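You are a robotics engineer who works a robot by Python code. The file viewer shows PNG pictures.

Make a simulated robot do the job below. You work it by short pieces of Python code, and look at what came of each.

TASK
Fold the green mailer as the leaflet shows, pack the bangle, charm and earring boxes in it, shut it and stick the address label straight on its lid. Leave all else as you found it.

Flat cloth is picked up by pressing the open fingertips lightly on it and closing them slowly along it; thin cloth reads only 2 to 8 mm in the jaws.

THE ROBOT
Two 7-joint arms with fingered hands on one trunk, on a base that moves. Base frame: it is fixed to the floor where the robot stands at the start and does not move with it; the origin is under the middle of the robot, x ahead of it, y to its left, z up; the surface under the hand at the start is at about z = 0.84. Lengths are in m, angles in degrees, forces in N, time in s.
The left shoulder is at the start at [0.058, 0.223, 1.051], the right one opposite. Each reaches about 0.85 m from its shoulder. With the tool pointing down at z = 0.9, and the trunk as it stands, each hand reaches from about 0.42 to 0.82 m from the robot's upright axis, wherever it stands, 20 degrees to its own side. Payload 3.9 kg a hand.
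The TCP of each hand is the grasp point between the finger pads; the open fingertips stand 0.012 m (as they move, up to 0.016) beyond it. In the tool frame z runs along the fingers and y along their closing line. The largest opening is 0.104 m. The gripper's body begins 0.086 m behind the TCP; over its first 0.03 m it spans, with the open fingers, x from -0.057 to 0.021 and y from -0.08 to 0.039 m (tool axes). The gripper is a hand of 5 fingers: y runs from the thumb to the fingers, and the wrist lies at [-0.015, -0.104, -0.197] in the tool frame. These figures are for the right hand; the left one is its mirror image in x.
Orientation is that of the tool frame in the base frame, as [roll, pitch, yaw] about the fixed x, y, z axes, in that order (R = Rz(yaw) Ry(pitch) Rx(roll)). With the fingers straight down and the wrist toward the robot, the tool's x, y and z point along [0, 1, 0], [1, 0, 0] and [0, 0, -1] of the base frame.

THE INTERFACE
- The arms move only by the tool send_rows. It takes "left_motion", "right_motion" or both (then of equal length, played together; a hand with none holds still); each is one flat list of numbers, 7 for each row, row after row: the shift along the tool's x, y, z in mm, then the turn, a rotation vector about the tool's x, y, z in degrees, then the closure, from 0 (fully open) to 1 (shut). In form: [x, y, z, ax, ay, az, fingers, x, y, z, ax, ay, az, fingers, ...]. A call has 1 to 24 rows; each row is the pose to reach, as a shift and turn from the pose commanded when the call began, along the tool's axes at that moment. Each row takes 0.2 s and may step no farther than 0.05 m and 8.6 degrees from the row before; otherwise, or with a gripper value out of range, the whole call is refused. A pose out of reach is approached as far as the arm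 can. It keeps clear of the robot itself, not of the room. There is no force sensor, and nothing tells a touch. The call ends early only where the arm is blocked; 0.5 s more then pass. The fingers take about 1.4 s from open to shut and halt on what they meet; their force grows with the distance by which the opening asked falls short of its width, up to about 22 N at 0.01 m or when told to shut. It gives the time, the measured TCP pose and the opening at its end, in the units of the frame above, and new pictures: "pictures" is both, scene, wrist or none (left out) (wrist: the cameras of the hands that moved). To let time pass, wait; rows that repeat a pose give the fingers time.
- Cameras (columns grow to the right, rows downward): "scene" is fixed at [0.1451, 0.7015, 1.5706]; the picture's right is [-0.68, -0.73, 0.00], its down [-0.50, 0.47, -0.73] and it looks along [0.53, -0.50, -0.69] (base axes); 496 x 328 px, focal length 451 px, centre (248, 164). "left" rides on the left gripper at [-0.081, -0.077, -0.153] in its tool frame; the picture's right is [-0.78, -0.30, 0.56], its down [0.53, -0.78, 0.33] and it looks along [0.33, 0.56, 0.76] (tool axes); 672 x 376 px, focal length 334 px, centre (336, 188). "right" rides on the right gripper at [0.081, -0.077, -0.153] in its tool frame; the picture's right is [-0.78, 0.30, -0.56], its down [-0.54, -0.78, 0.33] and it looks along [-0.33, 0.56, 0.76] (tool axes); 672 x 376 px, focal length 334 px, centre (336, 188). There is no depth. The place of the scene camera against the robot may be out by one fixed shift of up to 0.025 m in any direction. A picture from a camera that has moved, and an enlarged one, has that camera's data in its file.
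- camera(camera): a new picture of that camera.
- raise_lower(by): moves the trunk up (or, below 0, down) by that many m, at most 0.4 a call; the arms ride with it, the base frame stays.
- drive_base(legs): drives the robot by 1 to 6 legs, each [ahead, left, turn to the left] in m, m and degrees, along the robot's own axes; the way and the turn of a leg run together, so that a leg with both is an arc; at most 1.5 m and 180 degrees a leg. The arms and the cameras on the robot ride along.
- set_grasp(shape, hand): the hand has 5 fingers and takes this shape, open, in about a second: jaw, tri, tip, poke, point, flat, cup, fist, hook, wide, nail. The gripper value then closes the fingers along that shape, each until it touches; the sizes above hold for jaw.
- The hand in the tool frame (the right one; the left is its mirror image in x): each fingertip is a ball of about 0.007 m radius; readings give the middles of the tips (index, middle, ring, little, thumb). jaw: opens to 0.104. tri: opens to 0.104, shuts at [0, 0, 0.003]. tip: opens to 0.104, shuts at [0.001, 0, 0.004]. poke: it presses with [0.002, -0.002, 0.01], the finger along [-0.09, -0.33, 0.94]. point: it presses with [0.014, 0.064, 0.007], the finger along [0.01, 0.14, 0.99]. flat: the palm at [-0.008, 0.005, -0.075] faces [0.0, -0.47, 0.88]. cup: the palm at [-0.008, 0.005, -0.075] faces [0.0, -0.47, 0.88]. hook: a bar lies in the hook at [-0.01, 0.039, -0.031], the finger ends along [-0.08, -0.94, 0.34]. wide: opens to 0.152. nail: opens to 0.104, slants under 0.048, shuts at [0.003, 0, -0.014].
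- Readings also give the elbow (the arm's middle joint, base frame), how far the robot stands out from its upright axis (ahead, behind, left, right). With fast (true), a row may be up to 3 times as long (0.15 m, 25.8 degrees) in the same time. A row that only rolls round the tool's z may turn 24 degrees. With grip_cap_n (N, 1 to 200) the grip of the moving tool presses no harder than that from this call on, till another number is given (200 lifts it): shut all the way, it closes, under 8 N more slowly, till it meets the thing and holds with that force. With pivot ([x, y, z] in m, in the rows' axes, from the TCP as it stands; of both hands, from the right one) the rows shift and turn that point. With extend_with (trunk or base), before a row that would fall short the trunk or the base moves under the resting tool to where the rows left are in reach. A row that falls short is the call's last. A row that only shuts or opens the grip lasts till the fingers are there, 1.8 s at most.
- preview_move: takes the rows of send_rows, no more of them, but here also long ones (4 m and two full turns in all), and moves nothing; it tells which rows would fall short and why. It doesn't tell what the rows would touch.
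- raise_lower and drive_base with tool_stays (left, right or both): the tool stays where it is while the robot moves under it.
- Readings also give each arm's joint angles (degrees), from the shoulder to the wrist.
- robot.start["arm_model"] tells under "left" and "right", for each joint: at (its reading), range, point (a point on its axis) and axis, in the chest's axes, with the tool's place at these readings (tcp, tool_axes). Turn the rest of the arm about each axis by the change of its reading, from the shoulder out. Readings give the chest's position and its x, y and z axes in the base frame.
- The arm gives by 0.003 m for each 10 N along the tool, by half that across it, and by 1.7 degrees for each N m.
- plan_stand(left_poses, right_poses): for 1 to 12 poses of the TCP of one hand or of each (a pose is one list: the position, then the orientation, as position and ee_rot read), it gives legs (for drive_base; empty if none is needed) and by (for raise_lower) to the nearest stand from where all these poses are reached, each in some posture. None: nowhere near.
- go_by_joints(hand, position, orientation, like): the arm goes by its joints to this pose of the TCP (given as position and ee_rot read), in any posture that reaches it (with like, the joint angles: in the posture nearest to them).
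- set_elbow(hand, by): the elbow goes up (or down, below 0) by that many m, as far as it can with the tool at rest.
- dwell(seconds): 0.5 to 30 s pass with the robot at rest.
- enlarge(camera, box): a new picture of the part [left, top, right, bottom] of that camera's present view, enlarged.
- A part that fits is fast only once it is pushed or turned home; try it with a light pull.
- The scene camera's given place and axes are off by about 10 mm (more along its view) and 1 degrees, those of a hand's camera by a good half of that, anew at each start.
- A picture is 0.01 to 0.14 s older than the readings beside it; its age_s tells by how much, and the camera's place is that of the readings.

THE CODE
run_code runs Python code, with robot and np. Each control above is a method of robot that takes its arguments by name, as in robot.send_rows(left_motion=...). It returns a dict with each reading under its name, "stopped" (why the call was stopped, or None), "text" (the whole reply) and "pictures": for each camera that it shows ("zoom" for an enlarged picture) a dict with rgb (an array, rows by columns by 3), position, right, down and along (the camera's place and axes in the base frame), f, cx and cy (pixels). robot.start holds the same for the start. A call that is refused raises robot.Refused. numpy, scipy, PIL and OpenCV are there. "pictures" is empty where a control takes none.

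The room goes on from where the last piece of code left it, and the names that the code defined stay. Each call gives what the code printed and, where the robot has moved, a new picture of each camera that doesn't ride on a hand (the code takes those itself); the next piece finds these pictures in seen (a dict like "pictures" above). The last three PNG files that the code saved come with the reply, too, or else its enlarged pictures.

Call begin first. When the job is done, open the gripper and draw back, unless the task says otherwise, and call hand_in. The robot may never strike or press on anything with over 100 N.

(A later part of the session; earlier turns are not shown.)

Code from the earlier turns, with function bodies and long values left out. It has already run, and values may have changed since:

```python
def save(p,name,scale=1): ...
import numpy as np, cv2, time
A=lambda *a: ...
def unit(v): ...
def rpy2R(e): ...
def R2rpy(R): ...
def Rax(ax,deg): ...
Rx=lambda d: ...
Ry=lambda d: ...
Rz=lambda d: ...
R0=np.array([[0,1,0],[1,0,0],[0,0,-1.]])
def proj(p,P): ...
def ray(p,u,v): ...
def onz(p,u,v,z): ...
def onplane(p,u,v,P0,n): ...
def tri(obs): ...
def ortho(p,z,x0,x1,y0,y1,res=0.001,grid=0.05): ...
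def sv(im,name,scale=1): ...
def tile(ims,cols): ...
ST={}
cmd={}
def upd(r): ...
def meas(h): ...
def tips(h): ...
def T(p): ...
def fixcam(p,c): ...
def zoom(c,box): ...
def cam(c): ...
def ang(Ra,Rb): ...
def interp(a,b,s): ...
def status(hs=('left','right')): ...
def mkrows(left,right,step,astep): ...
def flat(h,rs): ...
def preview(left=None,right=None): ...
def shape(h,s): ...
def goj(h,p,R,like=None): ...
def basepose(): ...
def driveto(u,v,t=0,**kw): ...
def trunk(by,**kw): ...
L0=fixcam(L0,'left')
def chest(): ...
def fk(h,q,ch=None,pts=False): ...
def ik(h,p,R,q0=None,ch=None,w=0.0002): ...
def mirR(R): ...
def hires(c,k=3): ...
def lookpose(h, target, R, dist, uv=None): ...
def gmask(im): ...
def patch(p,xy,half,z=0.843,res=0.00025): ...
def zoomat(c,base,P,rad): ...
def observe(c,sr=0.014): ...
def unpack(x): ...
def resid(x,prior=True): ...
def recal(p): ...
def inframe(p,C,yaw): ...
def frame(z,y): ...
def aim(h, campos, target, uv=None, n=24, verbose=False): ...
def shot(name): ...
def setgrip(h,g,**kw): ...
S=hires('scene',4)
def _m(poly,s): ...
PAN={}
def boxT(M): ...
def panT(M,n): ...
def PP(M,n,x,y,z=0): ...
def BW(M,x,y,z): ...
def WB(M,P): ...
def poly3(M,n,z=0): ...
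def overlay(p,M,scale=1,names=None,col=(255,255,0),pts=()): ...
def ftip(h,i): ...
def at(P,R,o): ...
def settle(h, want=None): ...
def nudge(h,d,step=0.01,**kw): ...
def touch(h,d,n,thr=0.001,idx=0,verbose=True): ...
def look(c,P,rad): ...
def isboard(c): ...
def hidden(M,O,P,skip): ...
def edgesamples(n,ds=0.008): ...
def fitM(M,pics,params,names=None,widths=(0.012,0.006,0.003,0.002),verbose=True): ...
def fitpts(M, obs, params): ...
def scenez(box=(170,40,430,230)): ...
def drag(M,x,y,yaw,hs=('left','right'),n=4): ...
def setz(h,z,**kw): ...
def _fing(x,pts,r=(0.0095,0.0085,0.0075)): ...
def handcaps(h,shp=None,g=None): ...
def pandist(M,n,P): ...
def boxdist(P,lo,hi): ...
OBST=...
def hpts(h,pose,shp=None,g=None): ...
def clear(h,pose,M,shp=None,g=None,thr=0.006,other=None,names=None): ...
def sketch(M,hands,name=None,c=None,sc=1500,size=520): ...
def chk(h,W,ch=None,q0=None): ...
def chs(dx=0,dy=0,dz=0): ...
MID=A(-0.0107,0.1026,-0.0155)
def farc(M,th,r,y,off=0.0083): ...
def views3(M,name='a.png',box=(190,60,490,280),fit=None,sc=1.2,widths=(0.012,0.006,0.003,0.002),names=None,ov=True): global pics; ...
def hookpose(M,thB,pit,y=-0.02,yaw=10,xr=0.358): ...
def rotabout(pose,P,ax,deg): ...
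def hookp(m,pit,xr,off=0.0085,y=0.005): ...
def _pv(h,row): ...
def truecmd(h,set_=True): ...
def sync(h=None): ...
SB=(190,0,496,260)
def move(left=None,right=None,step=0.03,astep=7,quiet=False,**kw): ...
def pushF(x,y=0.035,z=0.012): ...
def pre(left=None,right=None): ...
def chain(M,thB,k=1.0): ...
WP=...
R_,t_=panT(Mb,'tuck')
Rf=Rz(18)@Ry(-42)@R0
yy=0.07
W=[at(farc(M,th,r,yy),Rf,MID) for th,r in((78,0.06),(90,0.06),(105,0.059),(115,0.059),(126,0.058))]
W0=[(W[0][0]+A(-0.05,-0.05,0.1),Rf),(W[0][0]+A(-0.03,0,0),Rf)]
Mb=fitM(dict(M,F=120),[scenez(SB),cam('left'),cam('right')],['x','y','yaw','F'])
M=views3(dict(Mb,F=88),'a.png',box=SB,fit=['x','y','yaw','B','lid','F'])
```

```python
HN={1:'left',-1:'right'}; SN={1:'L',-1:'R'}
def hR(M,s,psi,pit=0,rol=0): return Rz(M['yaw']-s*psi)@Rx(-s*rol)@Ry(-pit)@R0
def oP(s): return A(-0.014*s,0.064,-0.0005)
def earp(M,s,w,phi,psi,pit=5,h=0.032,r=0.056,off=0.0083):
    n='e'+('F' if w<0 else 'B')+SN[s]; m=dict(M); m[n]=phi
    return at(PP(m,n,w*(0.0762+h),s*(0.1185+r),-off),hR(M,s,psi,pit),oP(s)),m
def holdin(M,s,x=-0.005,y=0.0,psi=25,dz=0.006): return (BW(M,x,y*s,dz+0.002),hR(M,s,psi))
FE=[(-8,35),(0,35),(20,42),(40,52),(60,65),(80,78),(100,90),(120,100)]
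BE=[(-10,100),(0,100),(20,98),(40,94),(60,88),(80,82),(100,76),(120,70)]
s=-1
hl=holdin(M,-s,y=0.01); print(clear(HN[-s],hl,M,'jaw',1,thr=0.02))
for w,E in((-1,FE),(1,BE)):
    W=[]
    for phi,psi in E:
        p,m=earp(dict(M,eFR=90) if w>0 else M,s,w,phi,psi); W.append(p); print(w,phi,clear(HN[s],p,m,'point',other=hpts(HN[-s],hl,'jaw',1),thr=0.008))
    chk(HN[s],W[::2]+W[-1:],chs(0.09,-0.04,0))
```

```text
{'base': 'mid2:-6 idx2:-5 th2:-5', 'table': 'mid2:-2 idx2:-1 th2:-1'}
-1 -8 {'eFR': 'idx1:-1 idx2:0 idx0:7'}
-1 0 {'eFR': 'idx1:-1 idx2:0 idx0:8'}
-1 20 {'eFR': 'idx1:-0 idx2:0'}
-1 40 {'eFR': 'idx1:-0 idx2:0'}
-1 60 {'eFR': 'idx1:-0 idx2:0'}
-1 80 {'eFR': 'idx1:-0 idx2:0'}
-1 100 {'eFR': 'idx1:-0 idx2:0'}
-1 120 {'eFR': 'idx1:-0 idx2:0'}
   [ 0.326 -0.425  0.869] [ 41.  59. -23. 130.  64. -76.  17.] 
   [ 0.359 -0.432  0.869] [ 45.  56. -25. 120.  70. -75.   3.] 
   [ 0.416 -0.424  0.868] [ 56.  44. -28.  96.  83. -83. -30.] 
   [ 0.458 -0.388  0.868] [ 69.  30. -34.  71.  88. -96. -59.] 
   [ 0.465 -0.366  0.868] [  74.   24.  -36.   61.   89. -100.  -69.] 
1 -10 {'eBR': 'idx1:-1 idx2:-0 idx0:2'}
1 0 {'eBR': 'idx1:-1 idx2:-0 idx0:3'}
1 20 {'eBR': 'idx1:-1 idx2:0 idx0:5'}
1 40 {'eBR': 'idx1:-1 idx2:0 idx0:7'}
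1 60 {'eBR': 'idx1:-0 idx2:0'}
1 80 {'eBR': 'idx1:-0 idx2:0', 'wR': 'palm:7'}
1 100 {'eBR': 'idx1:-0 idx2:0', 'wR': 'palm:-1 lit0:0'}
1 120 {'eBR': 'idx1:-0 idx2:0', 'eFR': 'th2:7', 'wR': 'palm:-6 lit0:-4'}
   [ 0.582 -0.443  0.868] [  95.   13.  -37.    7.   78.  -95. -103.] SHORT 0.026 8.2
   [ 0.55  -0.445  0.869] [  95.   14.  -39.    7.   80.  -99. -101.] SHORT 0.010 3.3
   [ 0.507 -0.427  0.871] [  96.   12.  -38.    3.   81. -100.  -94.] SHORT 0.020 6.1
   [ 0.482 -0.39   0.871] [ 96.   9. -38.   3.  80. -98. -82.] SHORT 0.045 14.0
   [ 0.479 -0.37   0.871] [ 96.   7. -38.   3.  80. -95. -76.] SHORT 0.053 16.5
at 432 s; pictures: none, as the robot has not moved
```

```python
def mind(h,pose,M,shp,g=None,skip=(),other=None,names=None):
    P,r,N=hpts(h,pose,shp,g); best=(9,None,None)
    D={n:pandist(M,n,P)-r for n in (names or PAN)}; D.update({n:boxdist(P,*b)-r for n,b in OBST.items()})
    if other is not None:
        Q,rq,_=other; D['hand']=(np.linalg.norm(P[:,None]-Q[None],axis=2)-rq[None]).min(1)-r-0.01
    for n,d in D.items():
        d=d.copy()
        for pn,parts in skip:
            if pn==n: d[np.isin(N,parts)]=9
        i=d.argmin()
        if d[i]<best[0]: best=(d[i],n,N[i])
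    return best
for phi in(0,40,70,100,120):
    res=[]
    for psi in(45,55,65,75,85,95):
        for pit in(5,15,25):
            for rol in(0,15):
                n='eBR'; m=dict(M,eFR=90); m[n]=phi
                p=at(PP(m,n,0.0762+0.035,-(0.1185+0.056),-0.0083),Rz(M['yaw']+psi)@Rx(rol)@Ry(-pit)@R0,oP(-1))
                d=mind('right',p,m,'point',skip=[('eBR',['idx1','idx2'])]); res.append((round(d[0]*1000,1),psi,pit,rol,d[1],str(d[2])))
    print(phi,sorted(res,reverse=True)[:7])
```

```text
0 [(np.float64(12.0), 95, 15, 15, 'eBR', 'idx0'), (np.float64(11.8), 95, 25, 15, 'eBR', 'idx0'), (np.float64(11.4), 95, 5, 15, 'eBR', 'th2'), (np.float64(9.7), 85, 15, 15, 'eBR', 'idx0'), (np.float64(8.9), 85, 25, 15, 'eBR', 'idx0'), (np.float64(8.9), 85, 5, 15, 'eBR', 'th2'), (np.float64(7.4), 75, 15, 15, 'eBR', 'idx0')]
40 [(np.float64(21.3), 95, 25, 15, 'eBR', 'idx0'), (np.float64(19.7), 85, 25, 15, 'eBR', 'idx0'), (np.float64(17.8), 95, 15, 15, 'eBR', 'idx0'), (np.float64(17.5), 75, 25, 15, 'eBR', 'idx0'), (np.float64(17.1), 85, 15, 15, 'eBR', 'idx0'), (np.float64(16.2), 95, 25, 0, 'eBR', 'idx0'), (np.float64(15.9), 75, 15, 15, 'eBR', 'idx0')]
70 [(np.float64(22.1), 95, 25, 15, 'iR', 'ring1'), (np.float64(22.0), 85, 25, 15, 'iR', 'ring1'), (np.float64(22.0), 75, 25, 15, 'iR', 'ring1'), (np.float64(21.8), 65, 25, 15, 'eBR', 'idx0'), (np.float64(20.9), 95, 25, 0, 'eBR', 'idx0'), (np.float64(20.1), 85, 25, 0, 'eBR', 'idx0'), (np.float64(20.1), 55, 25, 15, 'eBR', 'idx0')]
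100 [(np.float64(17.1), 85, 25, 15, 'eFR', 'idx2'), (np.float64(17.0), 75, 25, 15, 'eFR', 'idx2'), (np.float64(17.0), 65, 25, 15, 'eFR', 'idx1'), (np.float64(17.0), 65, 15, 15, 'eFR', 'idx2'), (np.float64(16.9), 55, 15, 15, 'eFR', 'idx1'), (np.float64(16.6), 75, 15, 15, 'eBR', 'idx0'), (np.float64(15.8), 85, 25, 0, 'eFR', 'idx1')]
120 [(np.float64(15.1), 75, 25, 15, 'eFR', 'th2'), (np.float64(12.3), 75, 25, 0, 'eFR', 'th2'), (np.float64(9.6), 65, 15, 15, 'eFR', 'th2'), (np.float64(9.2), 85, 25, 15, 'wR', 'palm'), (np.float64(9.0), 65, 25, 15, 'eFR', 'th2'), (np.float64(6.1), 65, 25, 0, 'eFR', 'th2'), (np.float64(5.5), 85, 25, 0, 'wR', 'palm')]
at 432 s; pictures: none, as the robot has not moved
```

```python
nudge('left',(0,0,0.13),step=0.02,quiet=True)
move(left=(A(0.33,0.0,1.03),Rz(-30)@R0),right=(A(0.27,-0.45,1.05),Rz(35)@Ry(-5)@R0))
shape('right','point'); setgrip('left',1,grip_cap_n=200)
for h in('left','right'):
    r=upd(robot.set_elbow(hand=h,by=0.08)); print(ST[h+'_elbow'],ST[h+'_joint angles'])
driveto(-0.11,-0.215,0)
s=-1; hl=holdin(M,-s,x=-0.008,y=0.0,dz=0.005)
WL=[(hl[0]+A(-0.03,0,0.13),hl[1]),(hl[0]+A(0,0,0.10),hl[1]),hl]
for w in WL: print(clear('left',w,M,thr=0.015))
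pre(left=WL); move(left=WL[:2]); move(left=WL[2],step=0.015)
W=[earp(M,s,-1,phi,psi)[0] for phi,psi in FE]
W0=[(W[0][0]+A(-0.02,-0.01,0.1),W[0][1]),(W[0][0]+A(-0.01,0,0),W[0][1])]
pre(right=W0+W); move(right=W0); move(right=W,step=0.008)
M=views3(dict(M,eFR=118),'a.png',box=SB,fit=['x','y','yaw','F','eFR'])
```

```text
left p [ 0.3319 -0.0005  1.0288] err mm [ 1.9 -0.5 -1.2] ang 0.2 w 0.1038 q [93.8, 43.6, -53.8, 102.1, 77.0, -89.4, 23.5]
right p [ 0.2698 -0.4503  1.0494] err mm [-0.2 -0.3 -0.6] ang 0.2 w 0.0001 q [73.9, 57.0, -21.5, 109.9, 85.5, -97.4, 7.5]
[-0.0199, 0.2993, 1.1422] [116.1, 49.4, -85.1, 102.0, 89.9, -71.7, 25.5]
[0.1638, -0.6771, 1.0902] [103.4, 71.2, -62.8, 109.9, 98.3, -77.6, 6.9]
left true-cmd mm [-0.9  0.3 -0.2] deg 0.04
right true-cmd mm [ 1.   0.  -0.6] deg 0.10
base [-0.1107 -0.2133  0.3   ] None
{}
{'lid': 'palm:14'}
{'base': 'mid2:-7 idx2:-6 th2:-6', 'table': 'mid2:-3 idx2:-2 th2:-2'}
left p [ 0.4587 -0.2079  0.9491] err mm [-0.8 -0.4  0.4] ang 0.1 w 0.0 q [110.9, 24.0, -92.9, 92.6, 75.2, -64.8, 47.6]
left p [ 0.4614 -0.209   0.8546] err mm [ 1.9 -1.5  5.9] ang 0.6 w 0.0 q [102.4, 24.2, -97.9, 94.1, 63.8, -57.6, 53.2]
right p [ 0.3146 -0.4259  0.8706] err mm [-1.3 -1.   1.5] ang 0.2 w 0.0959 q [82.5, 75.4, -75.0, 132.9, 67.6, -54.6, 29.4]
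right p [ 0.4644 -0.3665  0.871 ] err mm [-0.7 -0.9  2.8] ang 0.3 w 0.096 q [88.2, 34.2, -71.4, 63.7, 116.1, -83.4, -70.8]
fit {'x': 0.4675, 'y': -0.2075, 'yaw': -1.7, 'F': 89.6, 'eFR': 119.1} n 296 med 0.71 {'F': 25, 'eFR': 37}
at 462 s; pictures: scene, a.png
```

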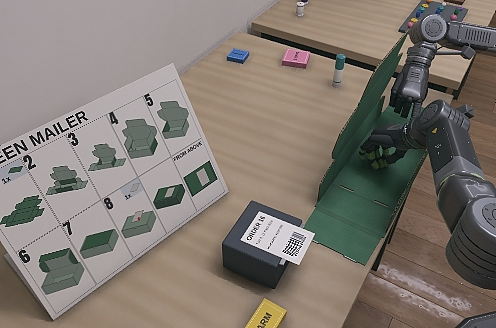

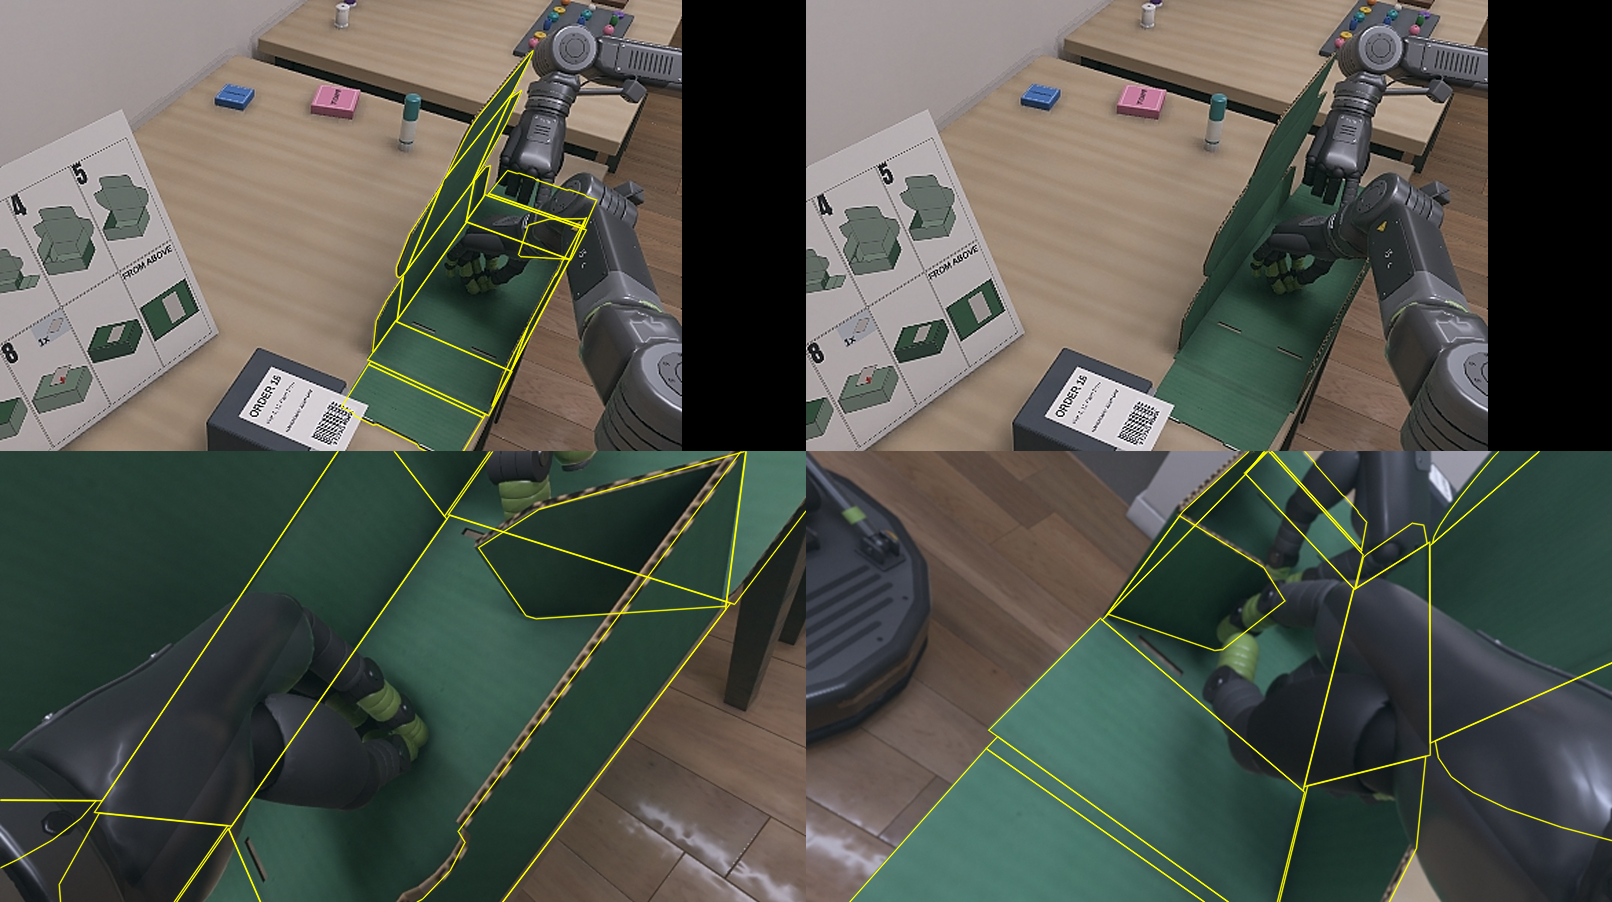

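```python
move(right=[earp(M,s,-1,phi,psi)[0] for phi,psi in((100,95),(80,90),(65,85))],step=0.012)
M=views3(dict(M,eFR=90),'a.png',box=SB,fit=['x','y','yaw','F','eFR'],widths=(0.02,0.012,0.008,0.004,0.002))
```

```text
right p [ 0.4399 -0.4207  0.8706] err mm [-0.6  0.4  1.3] ang 0.2 w 0.096 q [85.2, 49.0, -70.8, 79.5, 114.6, -73.3, -57.7]
fit {'x': 0.4676, 'y': -0.208, 'yaw': -1.8, 'F': 89.1, 'eFR': 79.5} n 280 med 0.76 {'F': 14, 'eFR': 28}
at 463 s; pictures: scene, a.png
```

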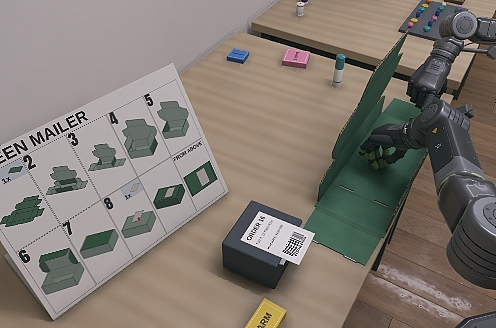

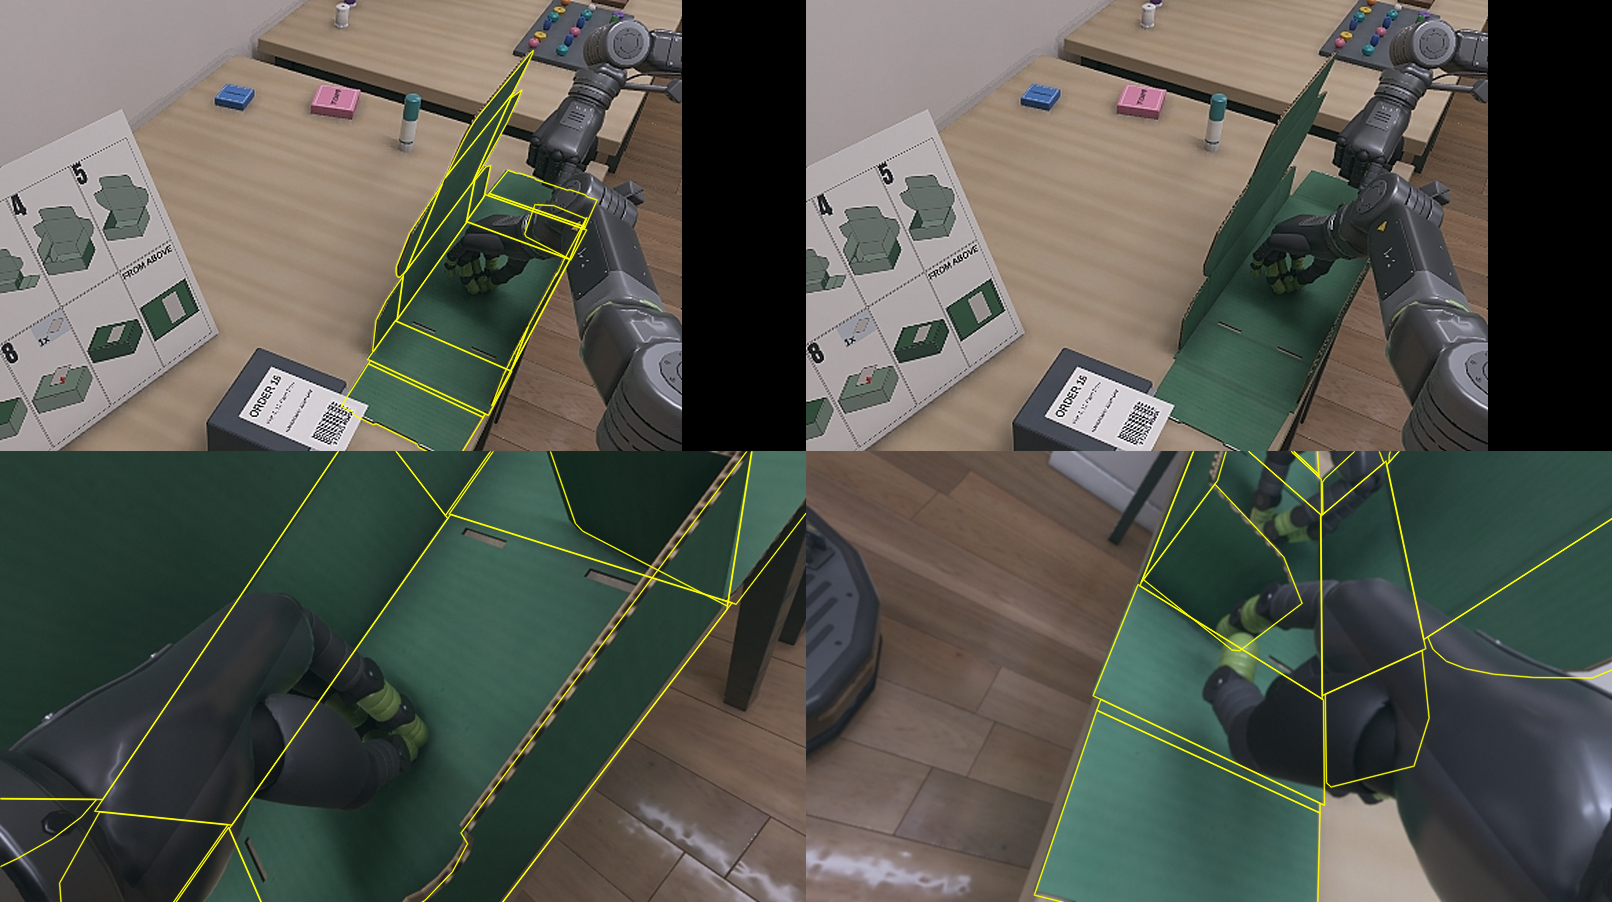

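```python
E=((80,88),(100,92),(120,95),(134,95))
W=[earp(M,s,-1,phi,psi,pit=10) for phi,psi in E]
for p,m in W: print(clear('right',p,m,other=hpts('left',cmd['left']),thr=0.01))
W=[w[0] for w in W]; pre(right=W); move(right=W,step=0.008)
Mb=fitM(dict(M,eFR=133),[cam('left'),cam('right')],['eFR'])
move(right=W[::-1][1:]+[earp(M,s,-1,65,85,pit=10)[0]],step=0.012)
M=views3(dict(M,eFR=92),'a.png',box=SB,fit=['x','y','yaw','F','eFR'],widths=(0.02,0.012,0.008,0.004,0.002))
```

```text
{'eFR': 'idx2:0 idx1:1'}
{'eFR': 'idx2:0 idx1:1'}
{'eFR': 'idx2:0 idx1:1'}
{'eFR': 'idx2:0 idx1:1'}
right p [ 0.4518 -0.3546  0.8651] err mm [-0.  0.  1.] ang 0.3 w 0.096 q [83.6, 38.3, -68.6, 71.2, 117.4, -76.6, -65.8]
fit {'eFR': 135.4} n 142 med 1.04 {'eFR': 30}
right p [ 0.4389 -0.4211  0.8635] err mm [-1.  -0.3 -0.7] ang 0.1 w 0.0 q [81.5, 50.1, -67.7, 79.1, 117.9, -71.7, -61.3]
fit {'x': 0.4676, 'y': -0.2071, 'yaw': -1.8, 'F': 87.0, 'eFR': 90.2} n 288 med 0.72 {'F': 16, 'eFR': 28}
at 468 s; pictures: scene, a.png
```

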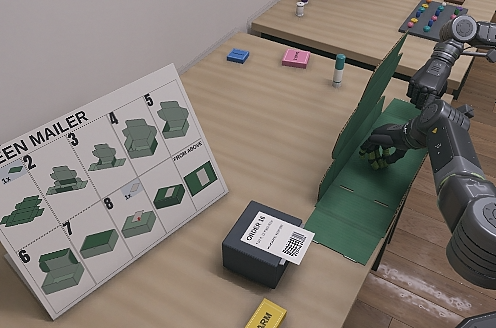

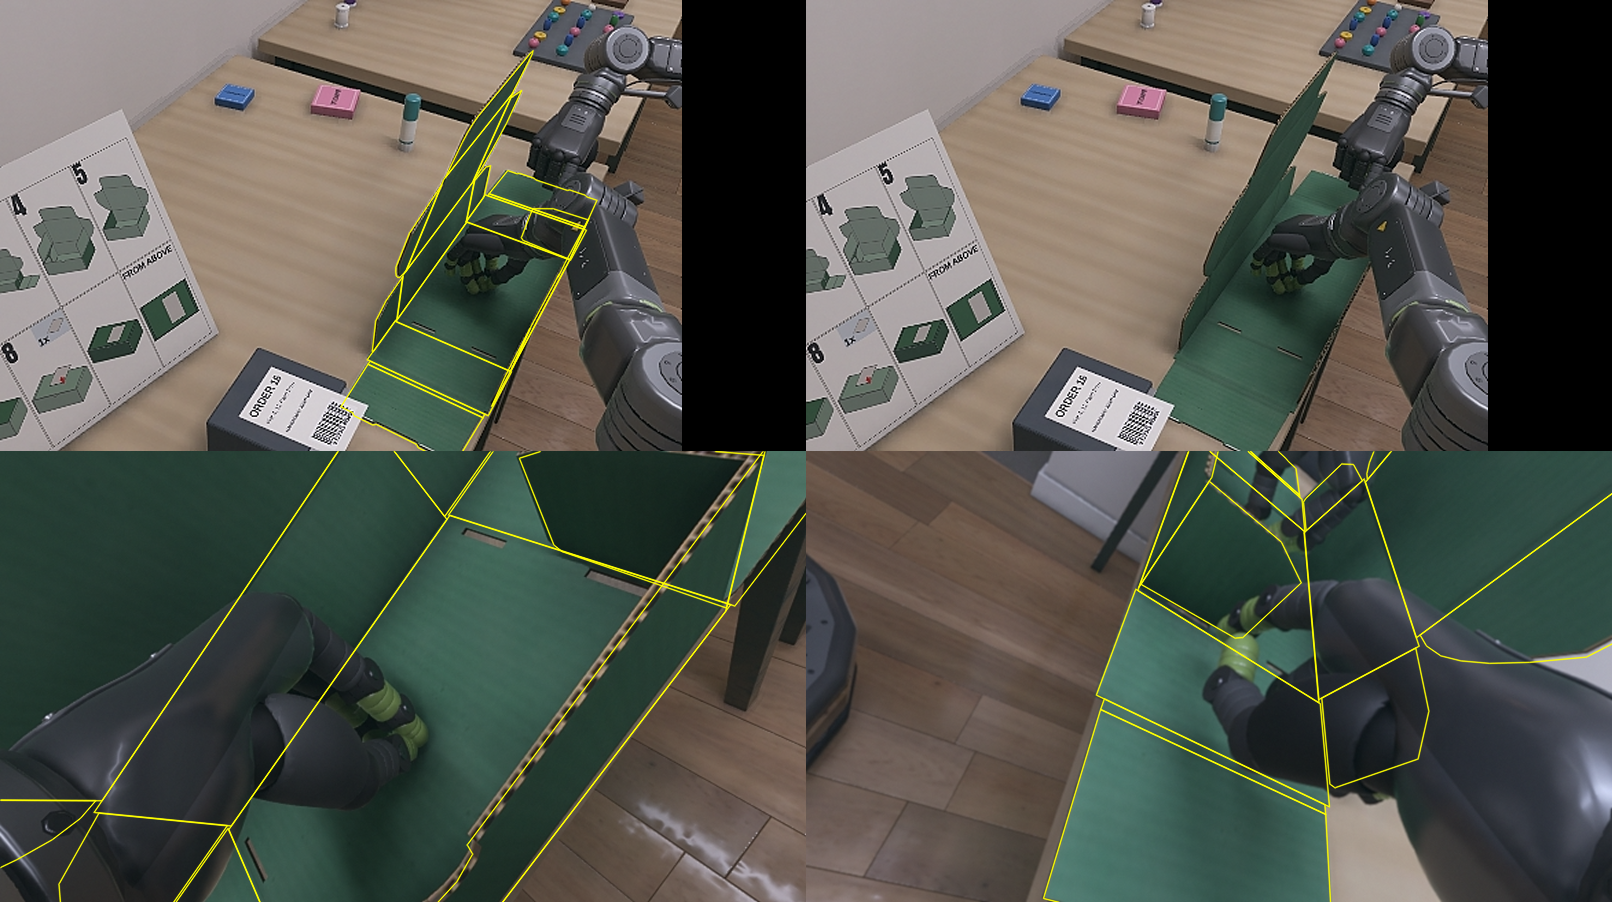

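```python
oth=hpts('left',cmd['left'])
for phi in(100,120,135):
    res=[]
    for psi in(65,75,85,95,105):
        for pit in(15,25,35):
            for rol in(0,15,30):
              for h in(0.03,0.042):
                m=dict(M,eBR=phi)
                p=at(PP(m,'eBR',0.0762+h,-(0.1185+0.056),-0.0083),hR(M,-1,psi,pit,rol),oP(-1))
                d=mind('right',p,m,'point',skip=[('eBR',['idx1','idx2'])],other=oth,names=['eBR','eFR','wR','lid','B','oR','iR','base','F']); res.append((float(round(d[0]*1000,1)),psi,pit,rol,h,d[1],str(d[2])))
    print(phi,sorted(res,reverse=True)[:8])
```

```text
100 [(20.1, 65, 15, 30, 0.042, 'eFR', 'idx2'), (20.0, 75, 25, 15, 0.042, 'eFR', 'idx2'), (19.9, 95, 35, 0, 0.042, 'eFR', 'idx2'), (19.9, 65, 25, 15, 0.042, 'eFR', 'idx2'), (19.8, 85, 35, 0, 0.042, 'eFR', 'idx1'), (18.7, 65, 15, 15, 0.042, 'eBR', 'idx0'), (18.5, 85, 25, 0, 0.03, 'eFR', 'idx1'), (18.5, 75, 25, 0, 0.042, 'eFR', 'idx1')]
120 [(17.1, 75, 25, 15, 0.03, 'oR', 'ring1'), (17.0, 85, 35, 15, 0.042, 'oR', 'ring1'), (16.9, 75, 35, 15, 0.042, 'eFR', 'th2'), (16.1, 75, 25, 30, 0.042, 'wR', 'palm'), (15.7, 75, 35, 0, 0.042, 'eFR', 'th2'), (14.9, 65, 25, 30, 0.042, 'eFR', 'th2'), (14.5, 85, 35, 0, 0.042, 'wR', 'palm'), (14.4, 75, 25, 0, 0.03, 'eFR', 'th2')]
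135 [(16.8, 75, 35, 15, 0.042, 'oR', 'ring1'), (14.5, 75, 35, 0, 0.042, 'wR', 'palm'), (14.5, 65, 25, 30, 0.042, 'eFR', 'th1'), (12.5, 75, 35, 0, 0.03, 'oR', 'mid1'), (12.4, 65, 25, 15, 0.042, 'eFR', 'th2'), (11.4, 85, 35, 0, 0.03, 'B', 'ring0'), (11.3, 65, 25, 15, 0.03, 'eFR', 'th2'), (10.8, 75, 25, 15, 0.03, 'wR', 'palm')]
at 468 s; pictures: none, as the robot has not moved
```

```python
BE=[(-6,84,15,15,.035),(0,84,15,15,.035),(20,81,18,15,.035),(40,78,20,15,.036),(70,72,24,15,.038),(85,71,25,15,.039),(100,70,25,15,.04),(120,70,29,15,.04),(136,70,31,15,.04)]
def earb(M,s,phi,psi,pit,rol,h,r=0.056):
    n='eB'+SN[s]; m=dict(M); m[n]=phi
    return at(PP(m,n,0.0762+h,s*(0.1185+r),-0.0083),hR(M,s,psi,pit,rol),oP(s)),m
def dense(h,W,start=None,step=0.012):
    out=[];cur=(cmd[h][0],cmd[h][1],0) if start is None else (start[0],start[1],0)
    for w in W:
        w=(w[0],cur[1] if w[1] is None else w[1],0); k=max(1,int(max(np.linalg.norm(w[0]-cur[0])/step,ang(w[1],cur[1])/4)))
        out+=[interp(cur,w,(j+1)/k)[:2] for j in range(k)]; cur=w
    return out
def pathclear(h,W,M,shp=None,g=None,start=None,other=True,skip=()):
    o='left' if h=='right' else 'right'; oth=hpts(o,cmd[o]) if other else None
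    d=min((mind(h,w,M,shp,g,other=oth,skip=skip) for w in dense(h,W,start)),key=lambda t:t[0]); print('path clearance %.1f mm'%(d[0]*1000),d[1],d[2]); return d[0]
W=[earb(M,s,*e)[0] for e in BE]
Rb=W[0][1]; side=Rz(M['yaw'])@A(0,s,0); fw=Rz(M['yaw'])@A(1,0,0)
W0=[(cmd['right'][0]+side*0.07+A(0,0,0.01),None),(W[0][0]+side*0.045+fw*0.012+A(0,0,0.01),Rb),(W[0][0]+fw*0.012,Rb)]
W0[0]=(W0[0][0],cmd['right'][1])
pathclear('right',W0,M); chk('right',W0+W[::2]); pre(right=W0+W)
```

```text
path clearance 17.8 mm eBR idx2
   [ 0.438 -0.491  0.874] [ 82.  54. -66.  73. 121. -79. -69.] 
   [ 0.565 -0.491  0.867] [ 94.  22. -68.   7. 120. -95. -86.] SHORT 0.029 9.1
   [ 0.567 -0.446  0.857] [ 92.  18. -67.   7. 120. -93. -84.] SHORT 0.024 7.5
   [ 0.555 -0.446  0.857] [ 92.  18. -68.   7. 120. -94. -84.] SHORT 0.019 5.9
   [ 0.525 -0.444  0.855] [ 91.  19. -66.   7. 123. -97. -82.] 
   [ 0.478 -0.41   0.854] [ 74.  45. -62.  65. 129. -67. -57.] 
   [ 0.47  -0.381  0.855] [ 73.  46. -62.  73. 127. -60. -52.] 
   [ 0.482 -0.345  0.849] [ 69.  42. -60.  72. 129. -54. -55.] 
right hand would fall short: row 3, 4, 5, 6, 7 (row 3: the arm is stretched; short by 0.049 m and 6.0 degrees; another posture of the arm reaches the last pose; with extend_with the robot looks for a place from which the rows are in reach)
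right fingertips at the last pose, as now bent (base frame): [[0.559, -0.145, 0.884], [0.575, -0.236, 0.891], [0.591, -0.243, 0.89], [0.603, -0.246, 0.89], [0.553, -0.185, 0.891]]
Traceback (most recent call last):
  File "code69", line 19, in <module>
    pathclear('right',W0,M); chk('right',W0+W[::2]); pre(right=W0+W)
                                                     ~~~^^^^^^^^^^^^
  File "code57", line 6, in pre
    if 'every row is in reach' not in r['text']: print(r['text']); raise RuntimeError('out of reach')
                                                                   ^^^^^^^^^^^^^^^^^^^^^^^^^^^^^^^^^^
RuntimeError: out of reach
at 468 s; pictures: scene
```

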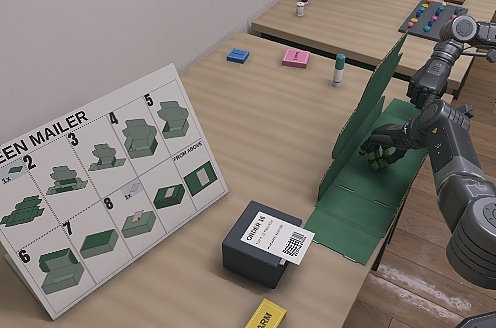

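```python
move(right=W0[0],step=0.015)
kl=cmd['left']
driveto(-0.03,-0.235,0,tool_stays='both'); move(left=kl,step=0.005)
pre(right=W0[1:]+W); move(right=W0[1:],step=0.015); move(right=W,step=0.008)
Mb=views3(dict(M,eBR=135),'a.png',box=SB,fit=['x','y','yaw','B','lid','eBR'])
move(right=[earb(M,s,*e)[0] for e in BE[::-1][1:5]],step=0.012)
M=views3(dict(Mb,eBR=90),'b.png',box=SB,fit=['x','y','yaw','B','lid','eBR','eFR','F'],widths=(0.02,0.012,0.008,0.004,0.002))
```

```text
right p [ 0.4376 -0.4905  0.8751] err mm [-0.1  0.3  0.9] ang 0.2 w 0.0 q [82.1, 54.6, -66.1, 72.8, 121.5, -79.1, -69.3]
left true-cmd mm [ 0.3  1.2 -1.2] deg 0.13
right true-cmd mm [ 0.3  0.9 -0.4] deg 0.04
base [-0.026  -0.2344 -0.4   ] None
left p [ 0.4622 -0.2099  0.8541] err mm [ 2.8 -2.5  5.4] ang 0.7 w 0.0 q [103.3, 32.6, -98.5, 114.9, 57.0, -63.9, 65.9]
right p [ 0.5651 -0.4457  0.8588] err mm [-1.4  0.2  1.5] ang 0.3 w 0.0 q [85.0, 34.1, -68.1, 44.7, 125.2, -87.7, -66.9]
right p [ 0.4807 -0.3453  0.8496] err mm [-1.5 -0.6  0.8] ang 0.4 w 0.096 q [65.6, 53.8, -64.3, 96.7, 127.6, -40.9, -46.8]
fit {'x': 0.4673, 'y': -0.2071, 'yaw': -1.7, 'B': 84.7, 'lid': 10.7, 'eBR': 135.0} n 315 med 0.83 {'B': 0, 'lid': 0, 'eBR': 29}
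right p [ 0.4771 -0.4104  0.854 ] err mm [-0.5  0.1  0.3] ang 0.3 w 0.096 q [69.8, 57.9, -64.4, 91.4, 129.7, -54.9, -49.6]
fit {'x': 0.4683, 'y': -0.2071, 'yaw': -1.8, 'B': 84.3, 'lid': 9.6, 'eBR': 90.5, 'eFR': 89.1, 'F': 86.2} n 332 med 0.65 {'F': 16, 'B': 0, 'lid': 0, 'eBR': 46, 'eFR': 34}
at 484 s; pictures: scene, a.png, b.png
```

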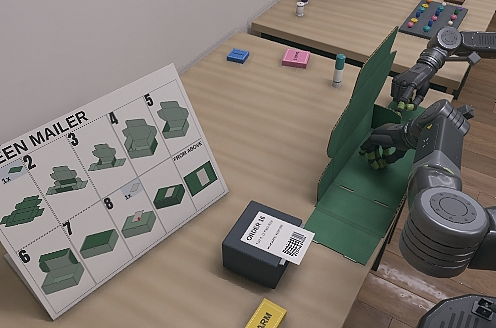

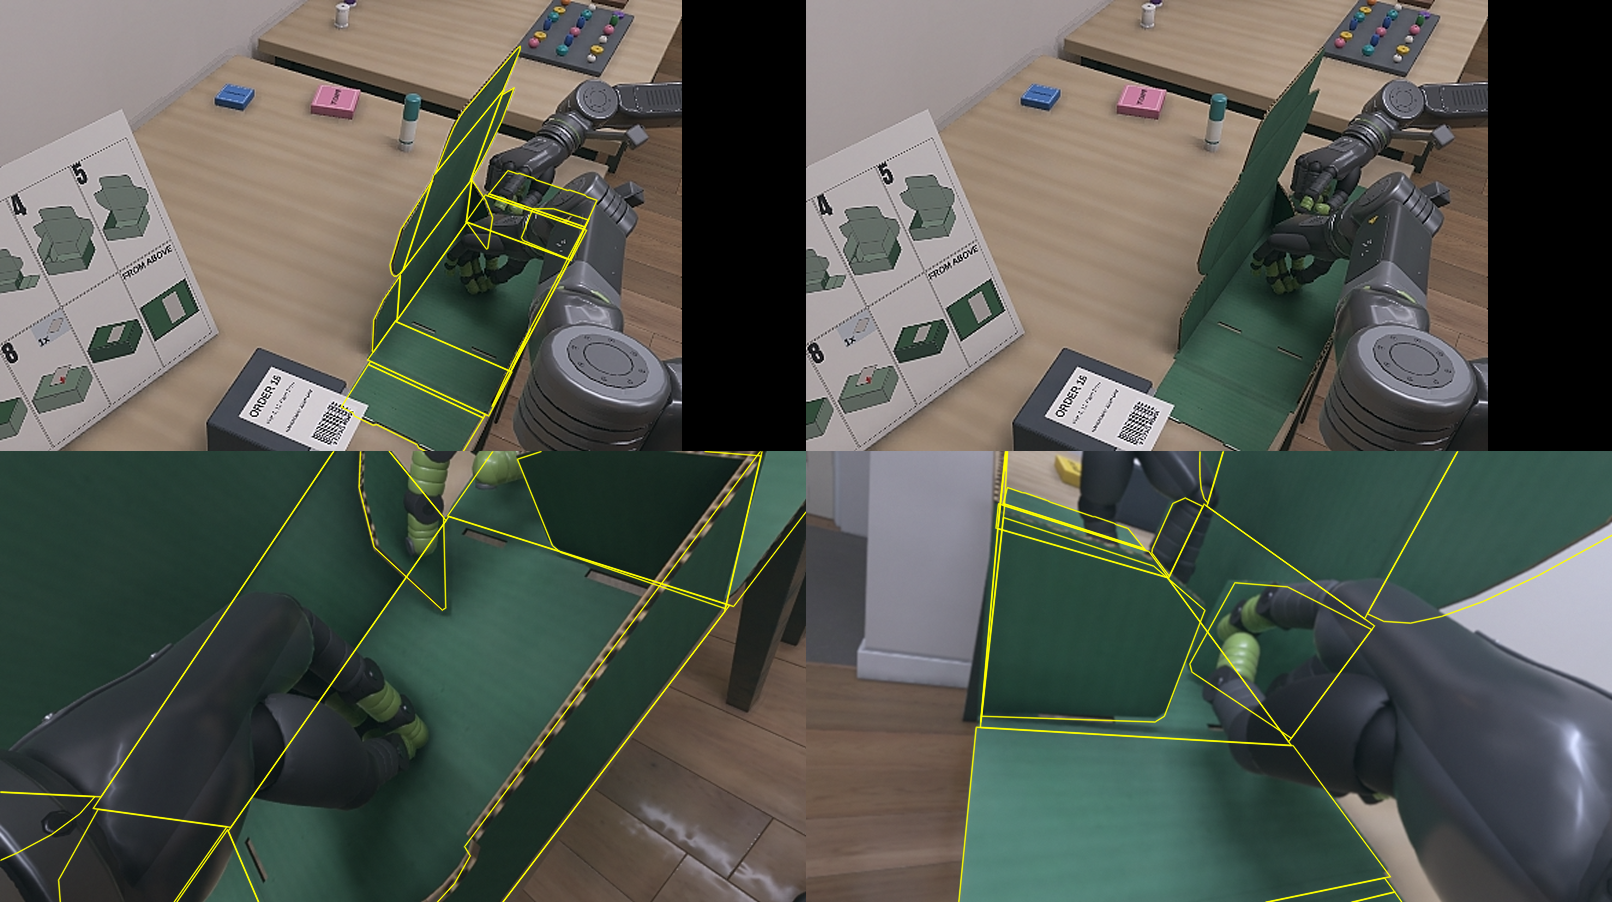

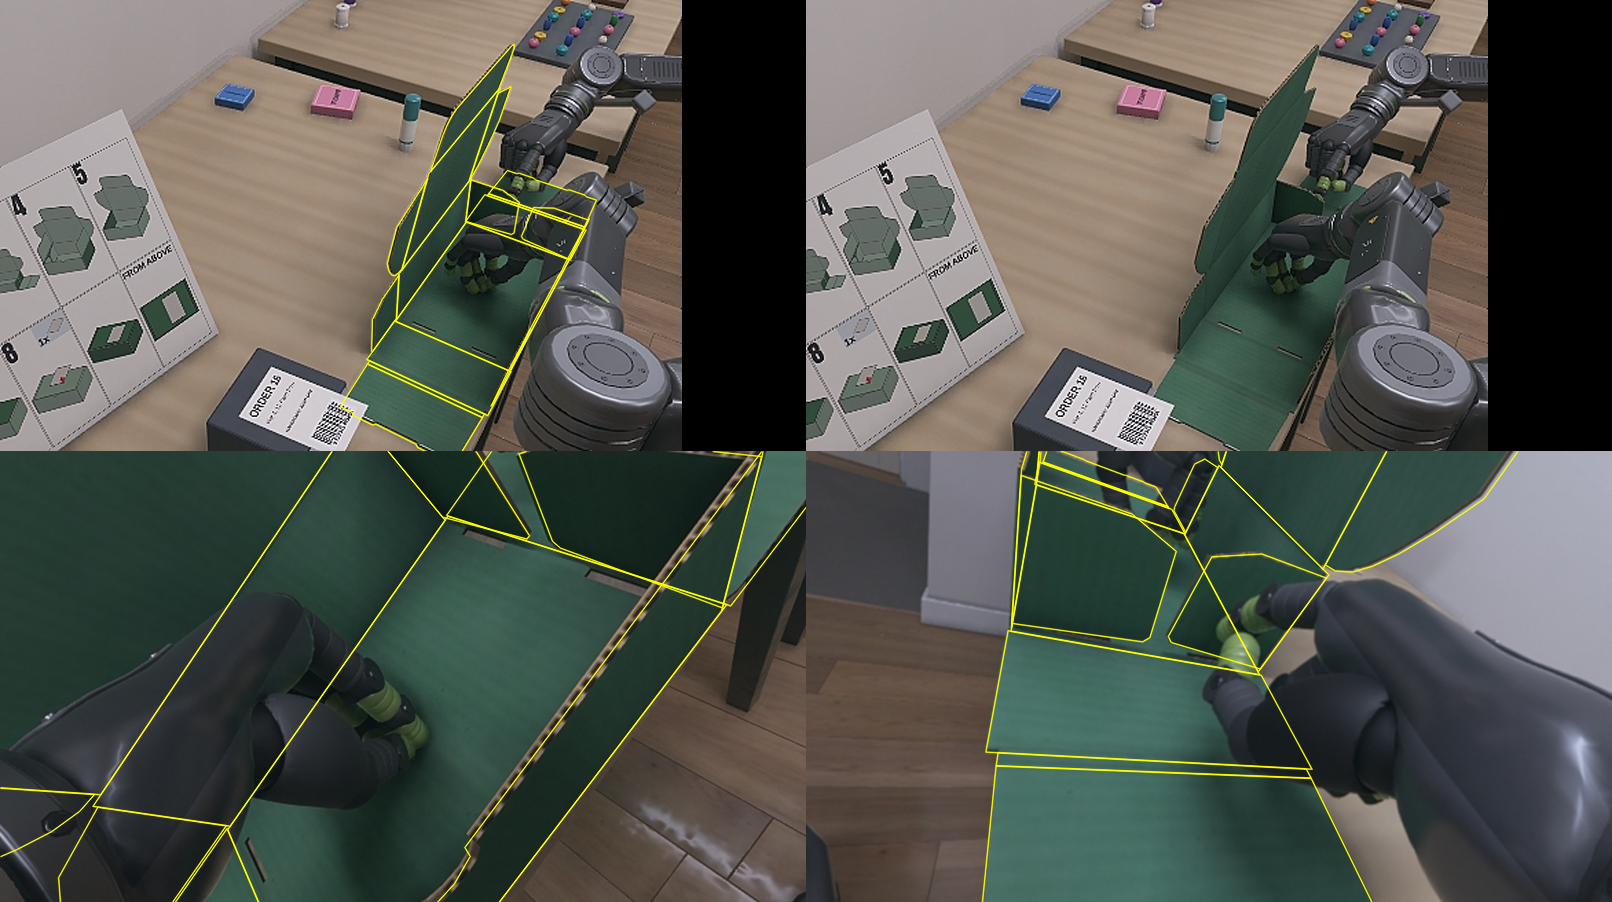

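```python
L0c=recal(L0)
LAB=[]
for a,b in zip([(484,289),(543,219),(645,298),(572,382)],[(770,769),(831,676),(1005,745),(957,846)]):
    X,e=tri([(L0c,a[0]/1.5,a[1]/1.5),(S,b[0]/0.8,b[1]/0.8)]); LAB.append(X); print(X,e)
LAB=np.array(LAB); print([np.linalg.norm(LAB[i]-LAB[(i+1)%4]) for i in range(4)])
for a,b in zip([(457,292),(541,188),(661,283),(570,387)],[(711,778),(808,642),(967,706),(887,853)]): print(tri([(L0c,a[0]/1.5,a[1]/1.5),(S,b[0]/0.8,b[1]/0.8)]))
Wr=[(cmd['right'][0]+side*0.04+A(-0.02,0,0.03),None),(cmd['right'][0]+side*0.06+A(-0.06,0,0.15),None),(A(0.38,-0.45,1.03),Rz(30)@R0)]
pathclear('right',Wr,M); move(right=Wr)
Wl=[(cmd['left'][0]+A(-0.01,0,0.10),None),(A(0.40,-0.1,1.02),None),(A(0.36,0.03,1.03),Rz(-35)@Ry(-5)@R0)]
pathclear('left',Wl[1:],M,start=(Wl[0][0],cmd['left'][1])); move(left=Wl,step=0.02)
shape('left','point'); shape('right','jaw'); setgrip('right',1)
driveto(-0.10,-0.18,0)
M=views3(M,'b.png',box=SB,fit=['x','y','yaw','B','lid','eBR','eFR','F'])
```

```text
[0.6091 0.1941 0.9191] [0.0004, 0.0004]
[0.613  0.1189 0.9192] [0.0007, 0.0007]
[0.5027 0.1111 0.9174] [0.0021, 0.0021]
[0.4963 0.1863 0.9195] [0.0012, 0.0012]
[np.float64(0.0752873333158798), np.float64(0.11054486463341988), np.float64(0.07550457309377293), np.float64(0.1130804819418166)]
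(array([0.6339, 0.2152, 0.9159]), [0.0008, 0.0008])
(array([0.6392, 0.1012, 0.917 ]), [0.0006, 0.0006])
(array([0.5245, 0.0925, 0.9018]), [0.0157, 0.0157])
(array([0.5223, 0.1959, 0.8889]), [0.0131, 0.0131])
path clearance 29.6 mm eBR idx2
right p [ 0.3805 -0.4508  1.0304] err mm [ 0.5 -0.8  0.4] ang 0.5 w 0.096 q [102.7, 66.4, -60.4, 126.1, 92.2, -84.3, 31.7]
path clearance 44.0 mm lid palm
left p [0.3606 0.0275 1.0301] err mm [ 0.6 -2.5  0.1] ang 0.2 w 0.0 q [117.4, 82.6, -76.8, 128.2, 101.8, -72.6, 15.6]
left true-cmd mm [-0.1 -0.9  1.8] deg 0.14
right true-cmd mm [ 1.8 -0.4 -0.2] deg 0.11
base [-0.1018 -0.1776  0.1   ] None
fit {'x': 0.4666, 'y': -0.2097, 'yaw': -1.4, 'B': 83.1, 'lid': 10.8, 'eBR': 94.8, 'eFR': 90.8, 'F': 84.8} n 442 med 0.80 {'F': 33, 'B': 0, 'lid': 0, 'eBR': 29, 'eFR': 37}
at 501 s; pictures: scene, b.png
```

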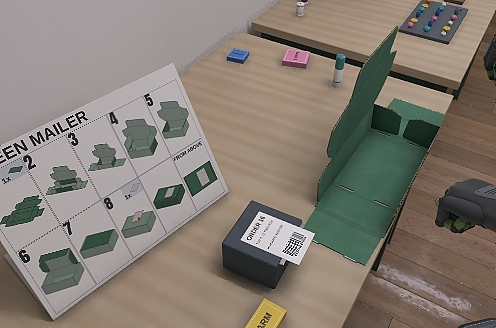

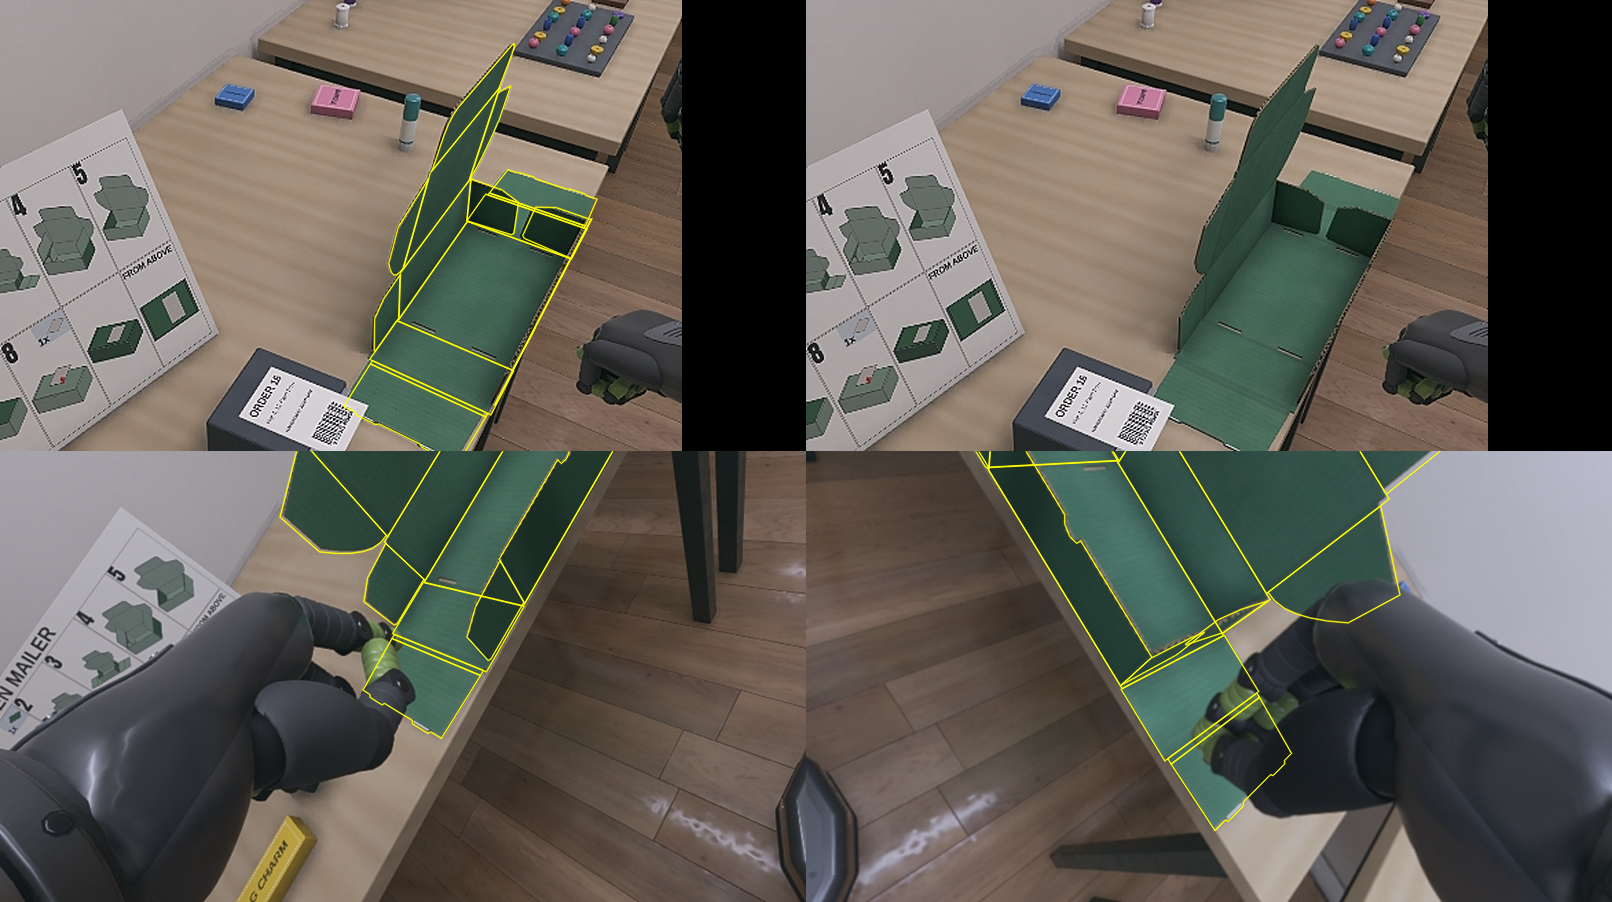

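```python
OBST['printer']=((0.52,0.093,0.84),(0.642,0.217,0.919)); OBST['label']=((0.495,0.11,0.915),(0.53,0.19,0.921)); OBST['charm']=((0.47,0.27,0.84),(0.53,0.42,0.865))
s=1; hr=holdin(M,-s,x=-0.008,y=0.0,dz=0.005)
WR=[(A(0.39,-0.28,1.01),hr[1]),(hr[0]+A(-0.015,0,0.12),hr[1]),(hr[0]+A(0,0,0.09),hr[1]),(hr[0]+A(0,0,0.02),hr[1])]
pathclear('right',WR,M); pre(right=WR); move(right=WR); move(right=hr,step=0.01)
FE=[(-8,35,5),(0,35,5),(20,42,5),(40,52,6),(60,65,7),(80,78,8),(100,88,10),(120,94,10),(135,95,10)]
W=[earp(M,s,-1,phi,psi,pit) for phi,psi,pit in FE]
for p,m in W: print(clear('left',p,m,other=hpts('right',cmd['right']),thr=0.01))
W=[w[0] for w in W]
W0=[(W[0][0]+A(-0.02,0.01,0.1),W[0][1]),(W[0][0]+A(-0.01,0,0),W[0][1])]
pathclear('left',W0,M); pre(left=W0+W); move(left=W0); move(left=W,step=0.008)
Mb=views3(dict(M,eFL=135),'a.png',box=SB,fit=['x','y','yaw','F','eFL'])
move(left=W[::-1][1:4]+[earp(M,s,-1,65,80,pit=10)[0]],step=0.012)
M=views3(dict(Mb,eFL=90),'b.png',box=SB,fit=['x','y','yaw','F','eFL','B','lid'],widths=(0.02,0.012,0.008,0.004,0.002))
```

```text
path clearance 13.4 mm base mid2
right p [ 0.4592 -0.2106  0.8681] err mm [ 0.6 -1.1 -0.6] ang 0.2 w 0.0 q [90.9, 28.5, -80.8, 98.8, 57.1, -71.0, 49.2]
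right p [ 0.4595 -0.2106  0.8548] err mm [ 0.9 -1.1  6.1] ang 0.5 w 0.0 q [89.9, 28.7, -82.5, 98.7, 55.6, -68.8, 50.0]
{'eFL': 'idx1:-2 idx2:-1 idx0:4'}
{'eFL': 'idx1:-2 idx2:-1 idx0:4'}
{'eFL': 'idx1:-2 idx2:-0 idx0:6'}
{'eFL': 'idx1:-1 idx2:0 idx0:7'}
{'eFL': 'idx1:-0 idx2:0 idx0:9'}
{'eFL': 'idx2:0 idx1:0'}
{'eFL': 'idx2:0 idx1:1'}
{'eFL': 'idx2:0 idx1:2'}
{'eFL': 'idx2:0 idx1:2'}
path clearance 15.5 mm eFL idx1
left p [0.3231 0.0131 0.8655] err mm [ 0.1 -1.4 -1.9] ang 0.4 w 0.0 q [96.5, 71.8, -91.3, 132.1, 67.3, -50.9, 31.7]
left p [ 0.4566 -0.0644  0.8672] err mm [ 0.7 -1.2 -0.2] ang 0.0 w 0.0001 q [89.9, 36.1, -79.8, 70.4, 124.9, -72.4, -68.9]
fit {'x': 0.4669, 'y': -0.2073, 'yaw': -1.6, 'F': 87.1, 'eFL': 136.3} n 266 med 0.72 {'F': 12, 'eFL': 41}
left p [0.4432 0.0063 0.8669] err mm [ 0.3  1.2 -0.6] ang 0.1 w 0.0961 q [89.6, 50.9, -81.0, 83.4, 123.0, -62.8, -58.7]
fit {'x': 0.4667, 'y': -0.2077, 'yaw': -1.3, 'F': 86.6, 'eFL': 93.4, 'B': 83.2, 'lid': 10.7} n 297 med 0.71 {'F': 17, 'B': 0, 'lid': 0, 'eFL': 40}
at 517 s; pictures: scene, a.png, b.png
```

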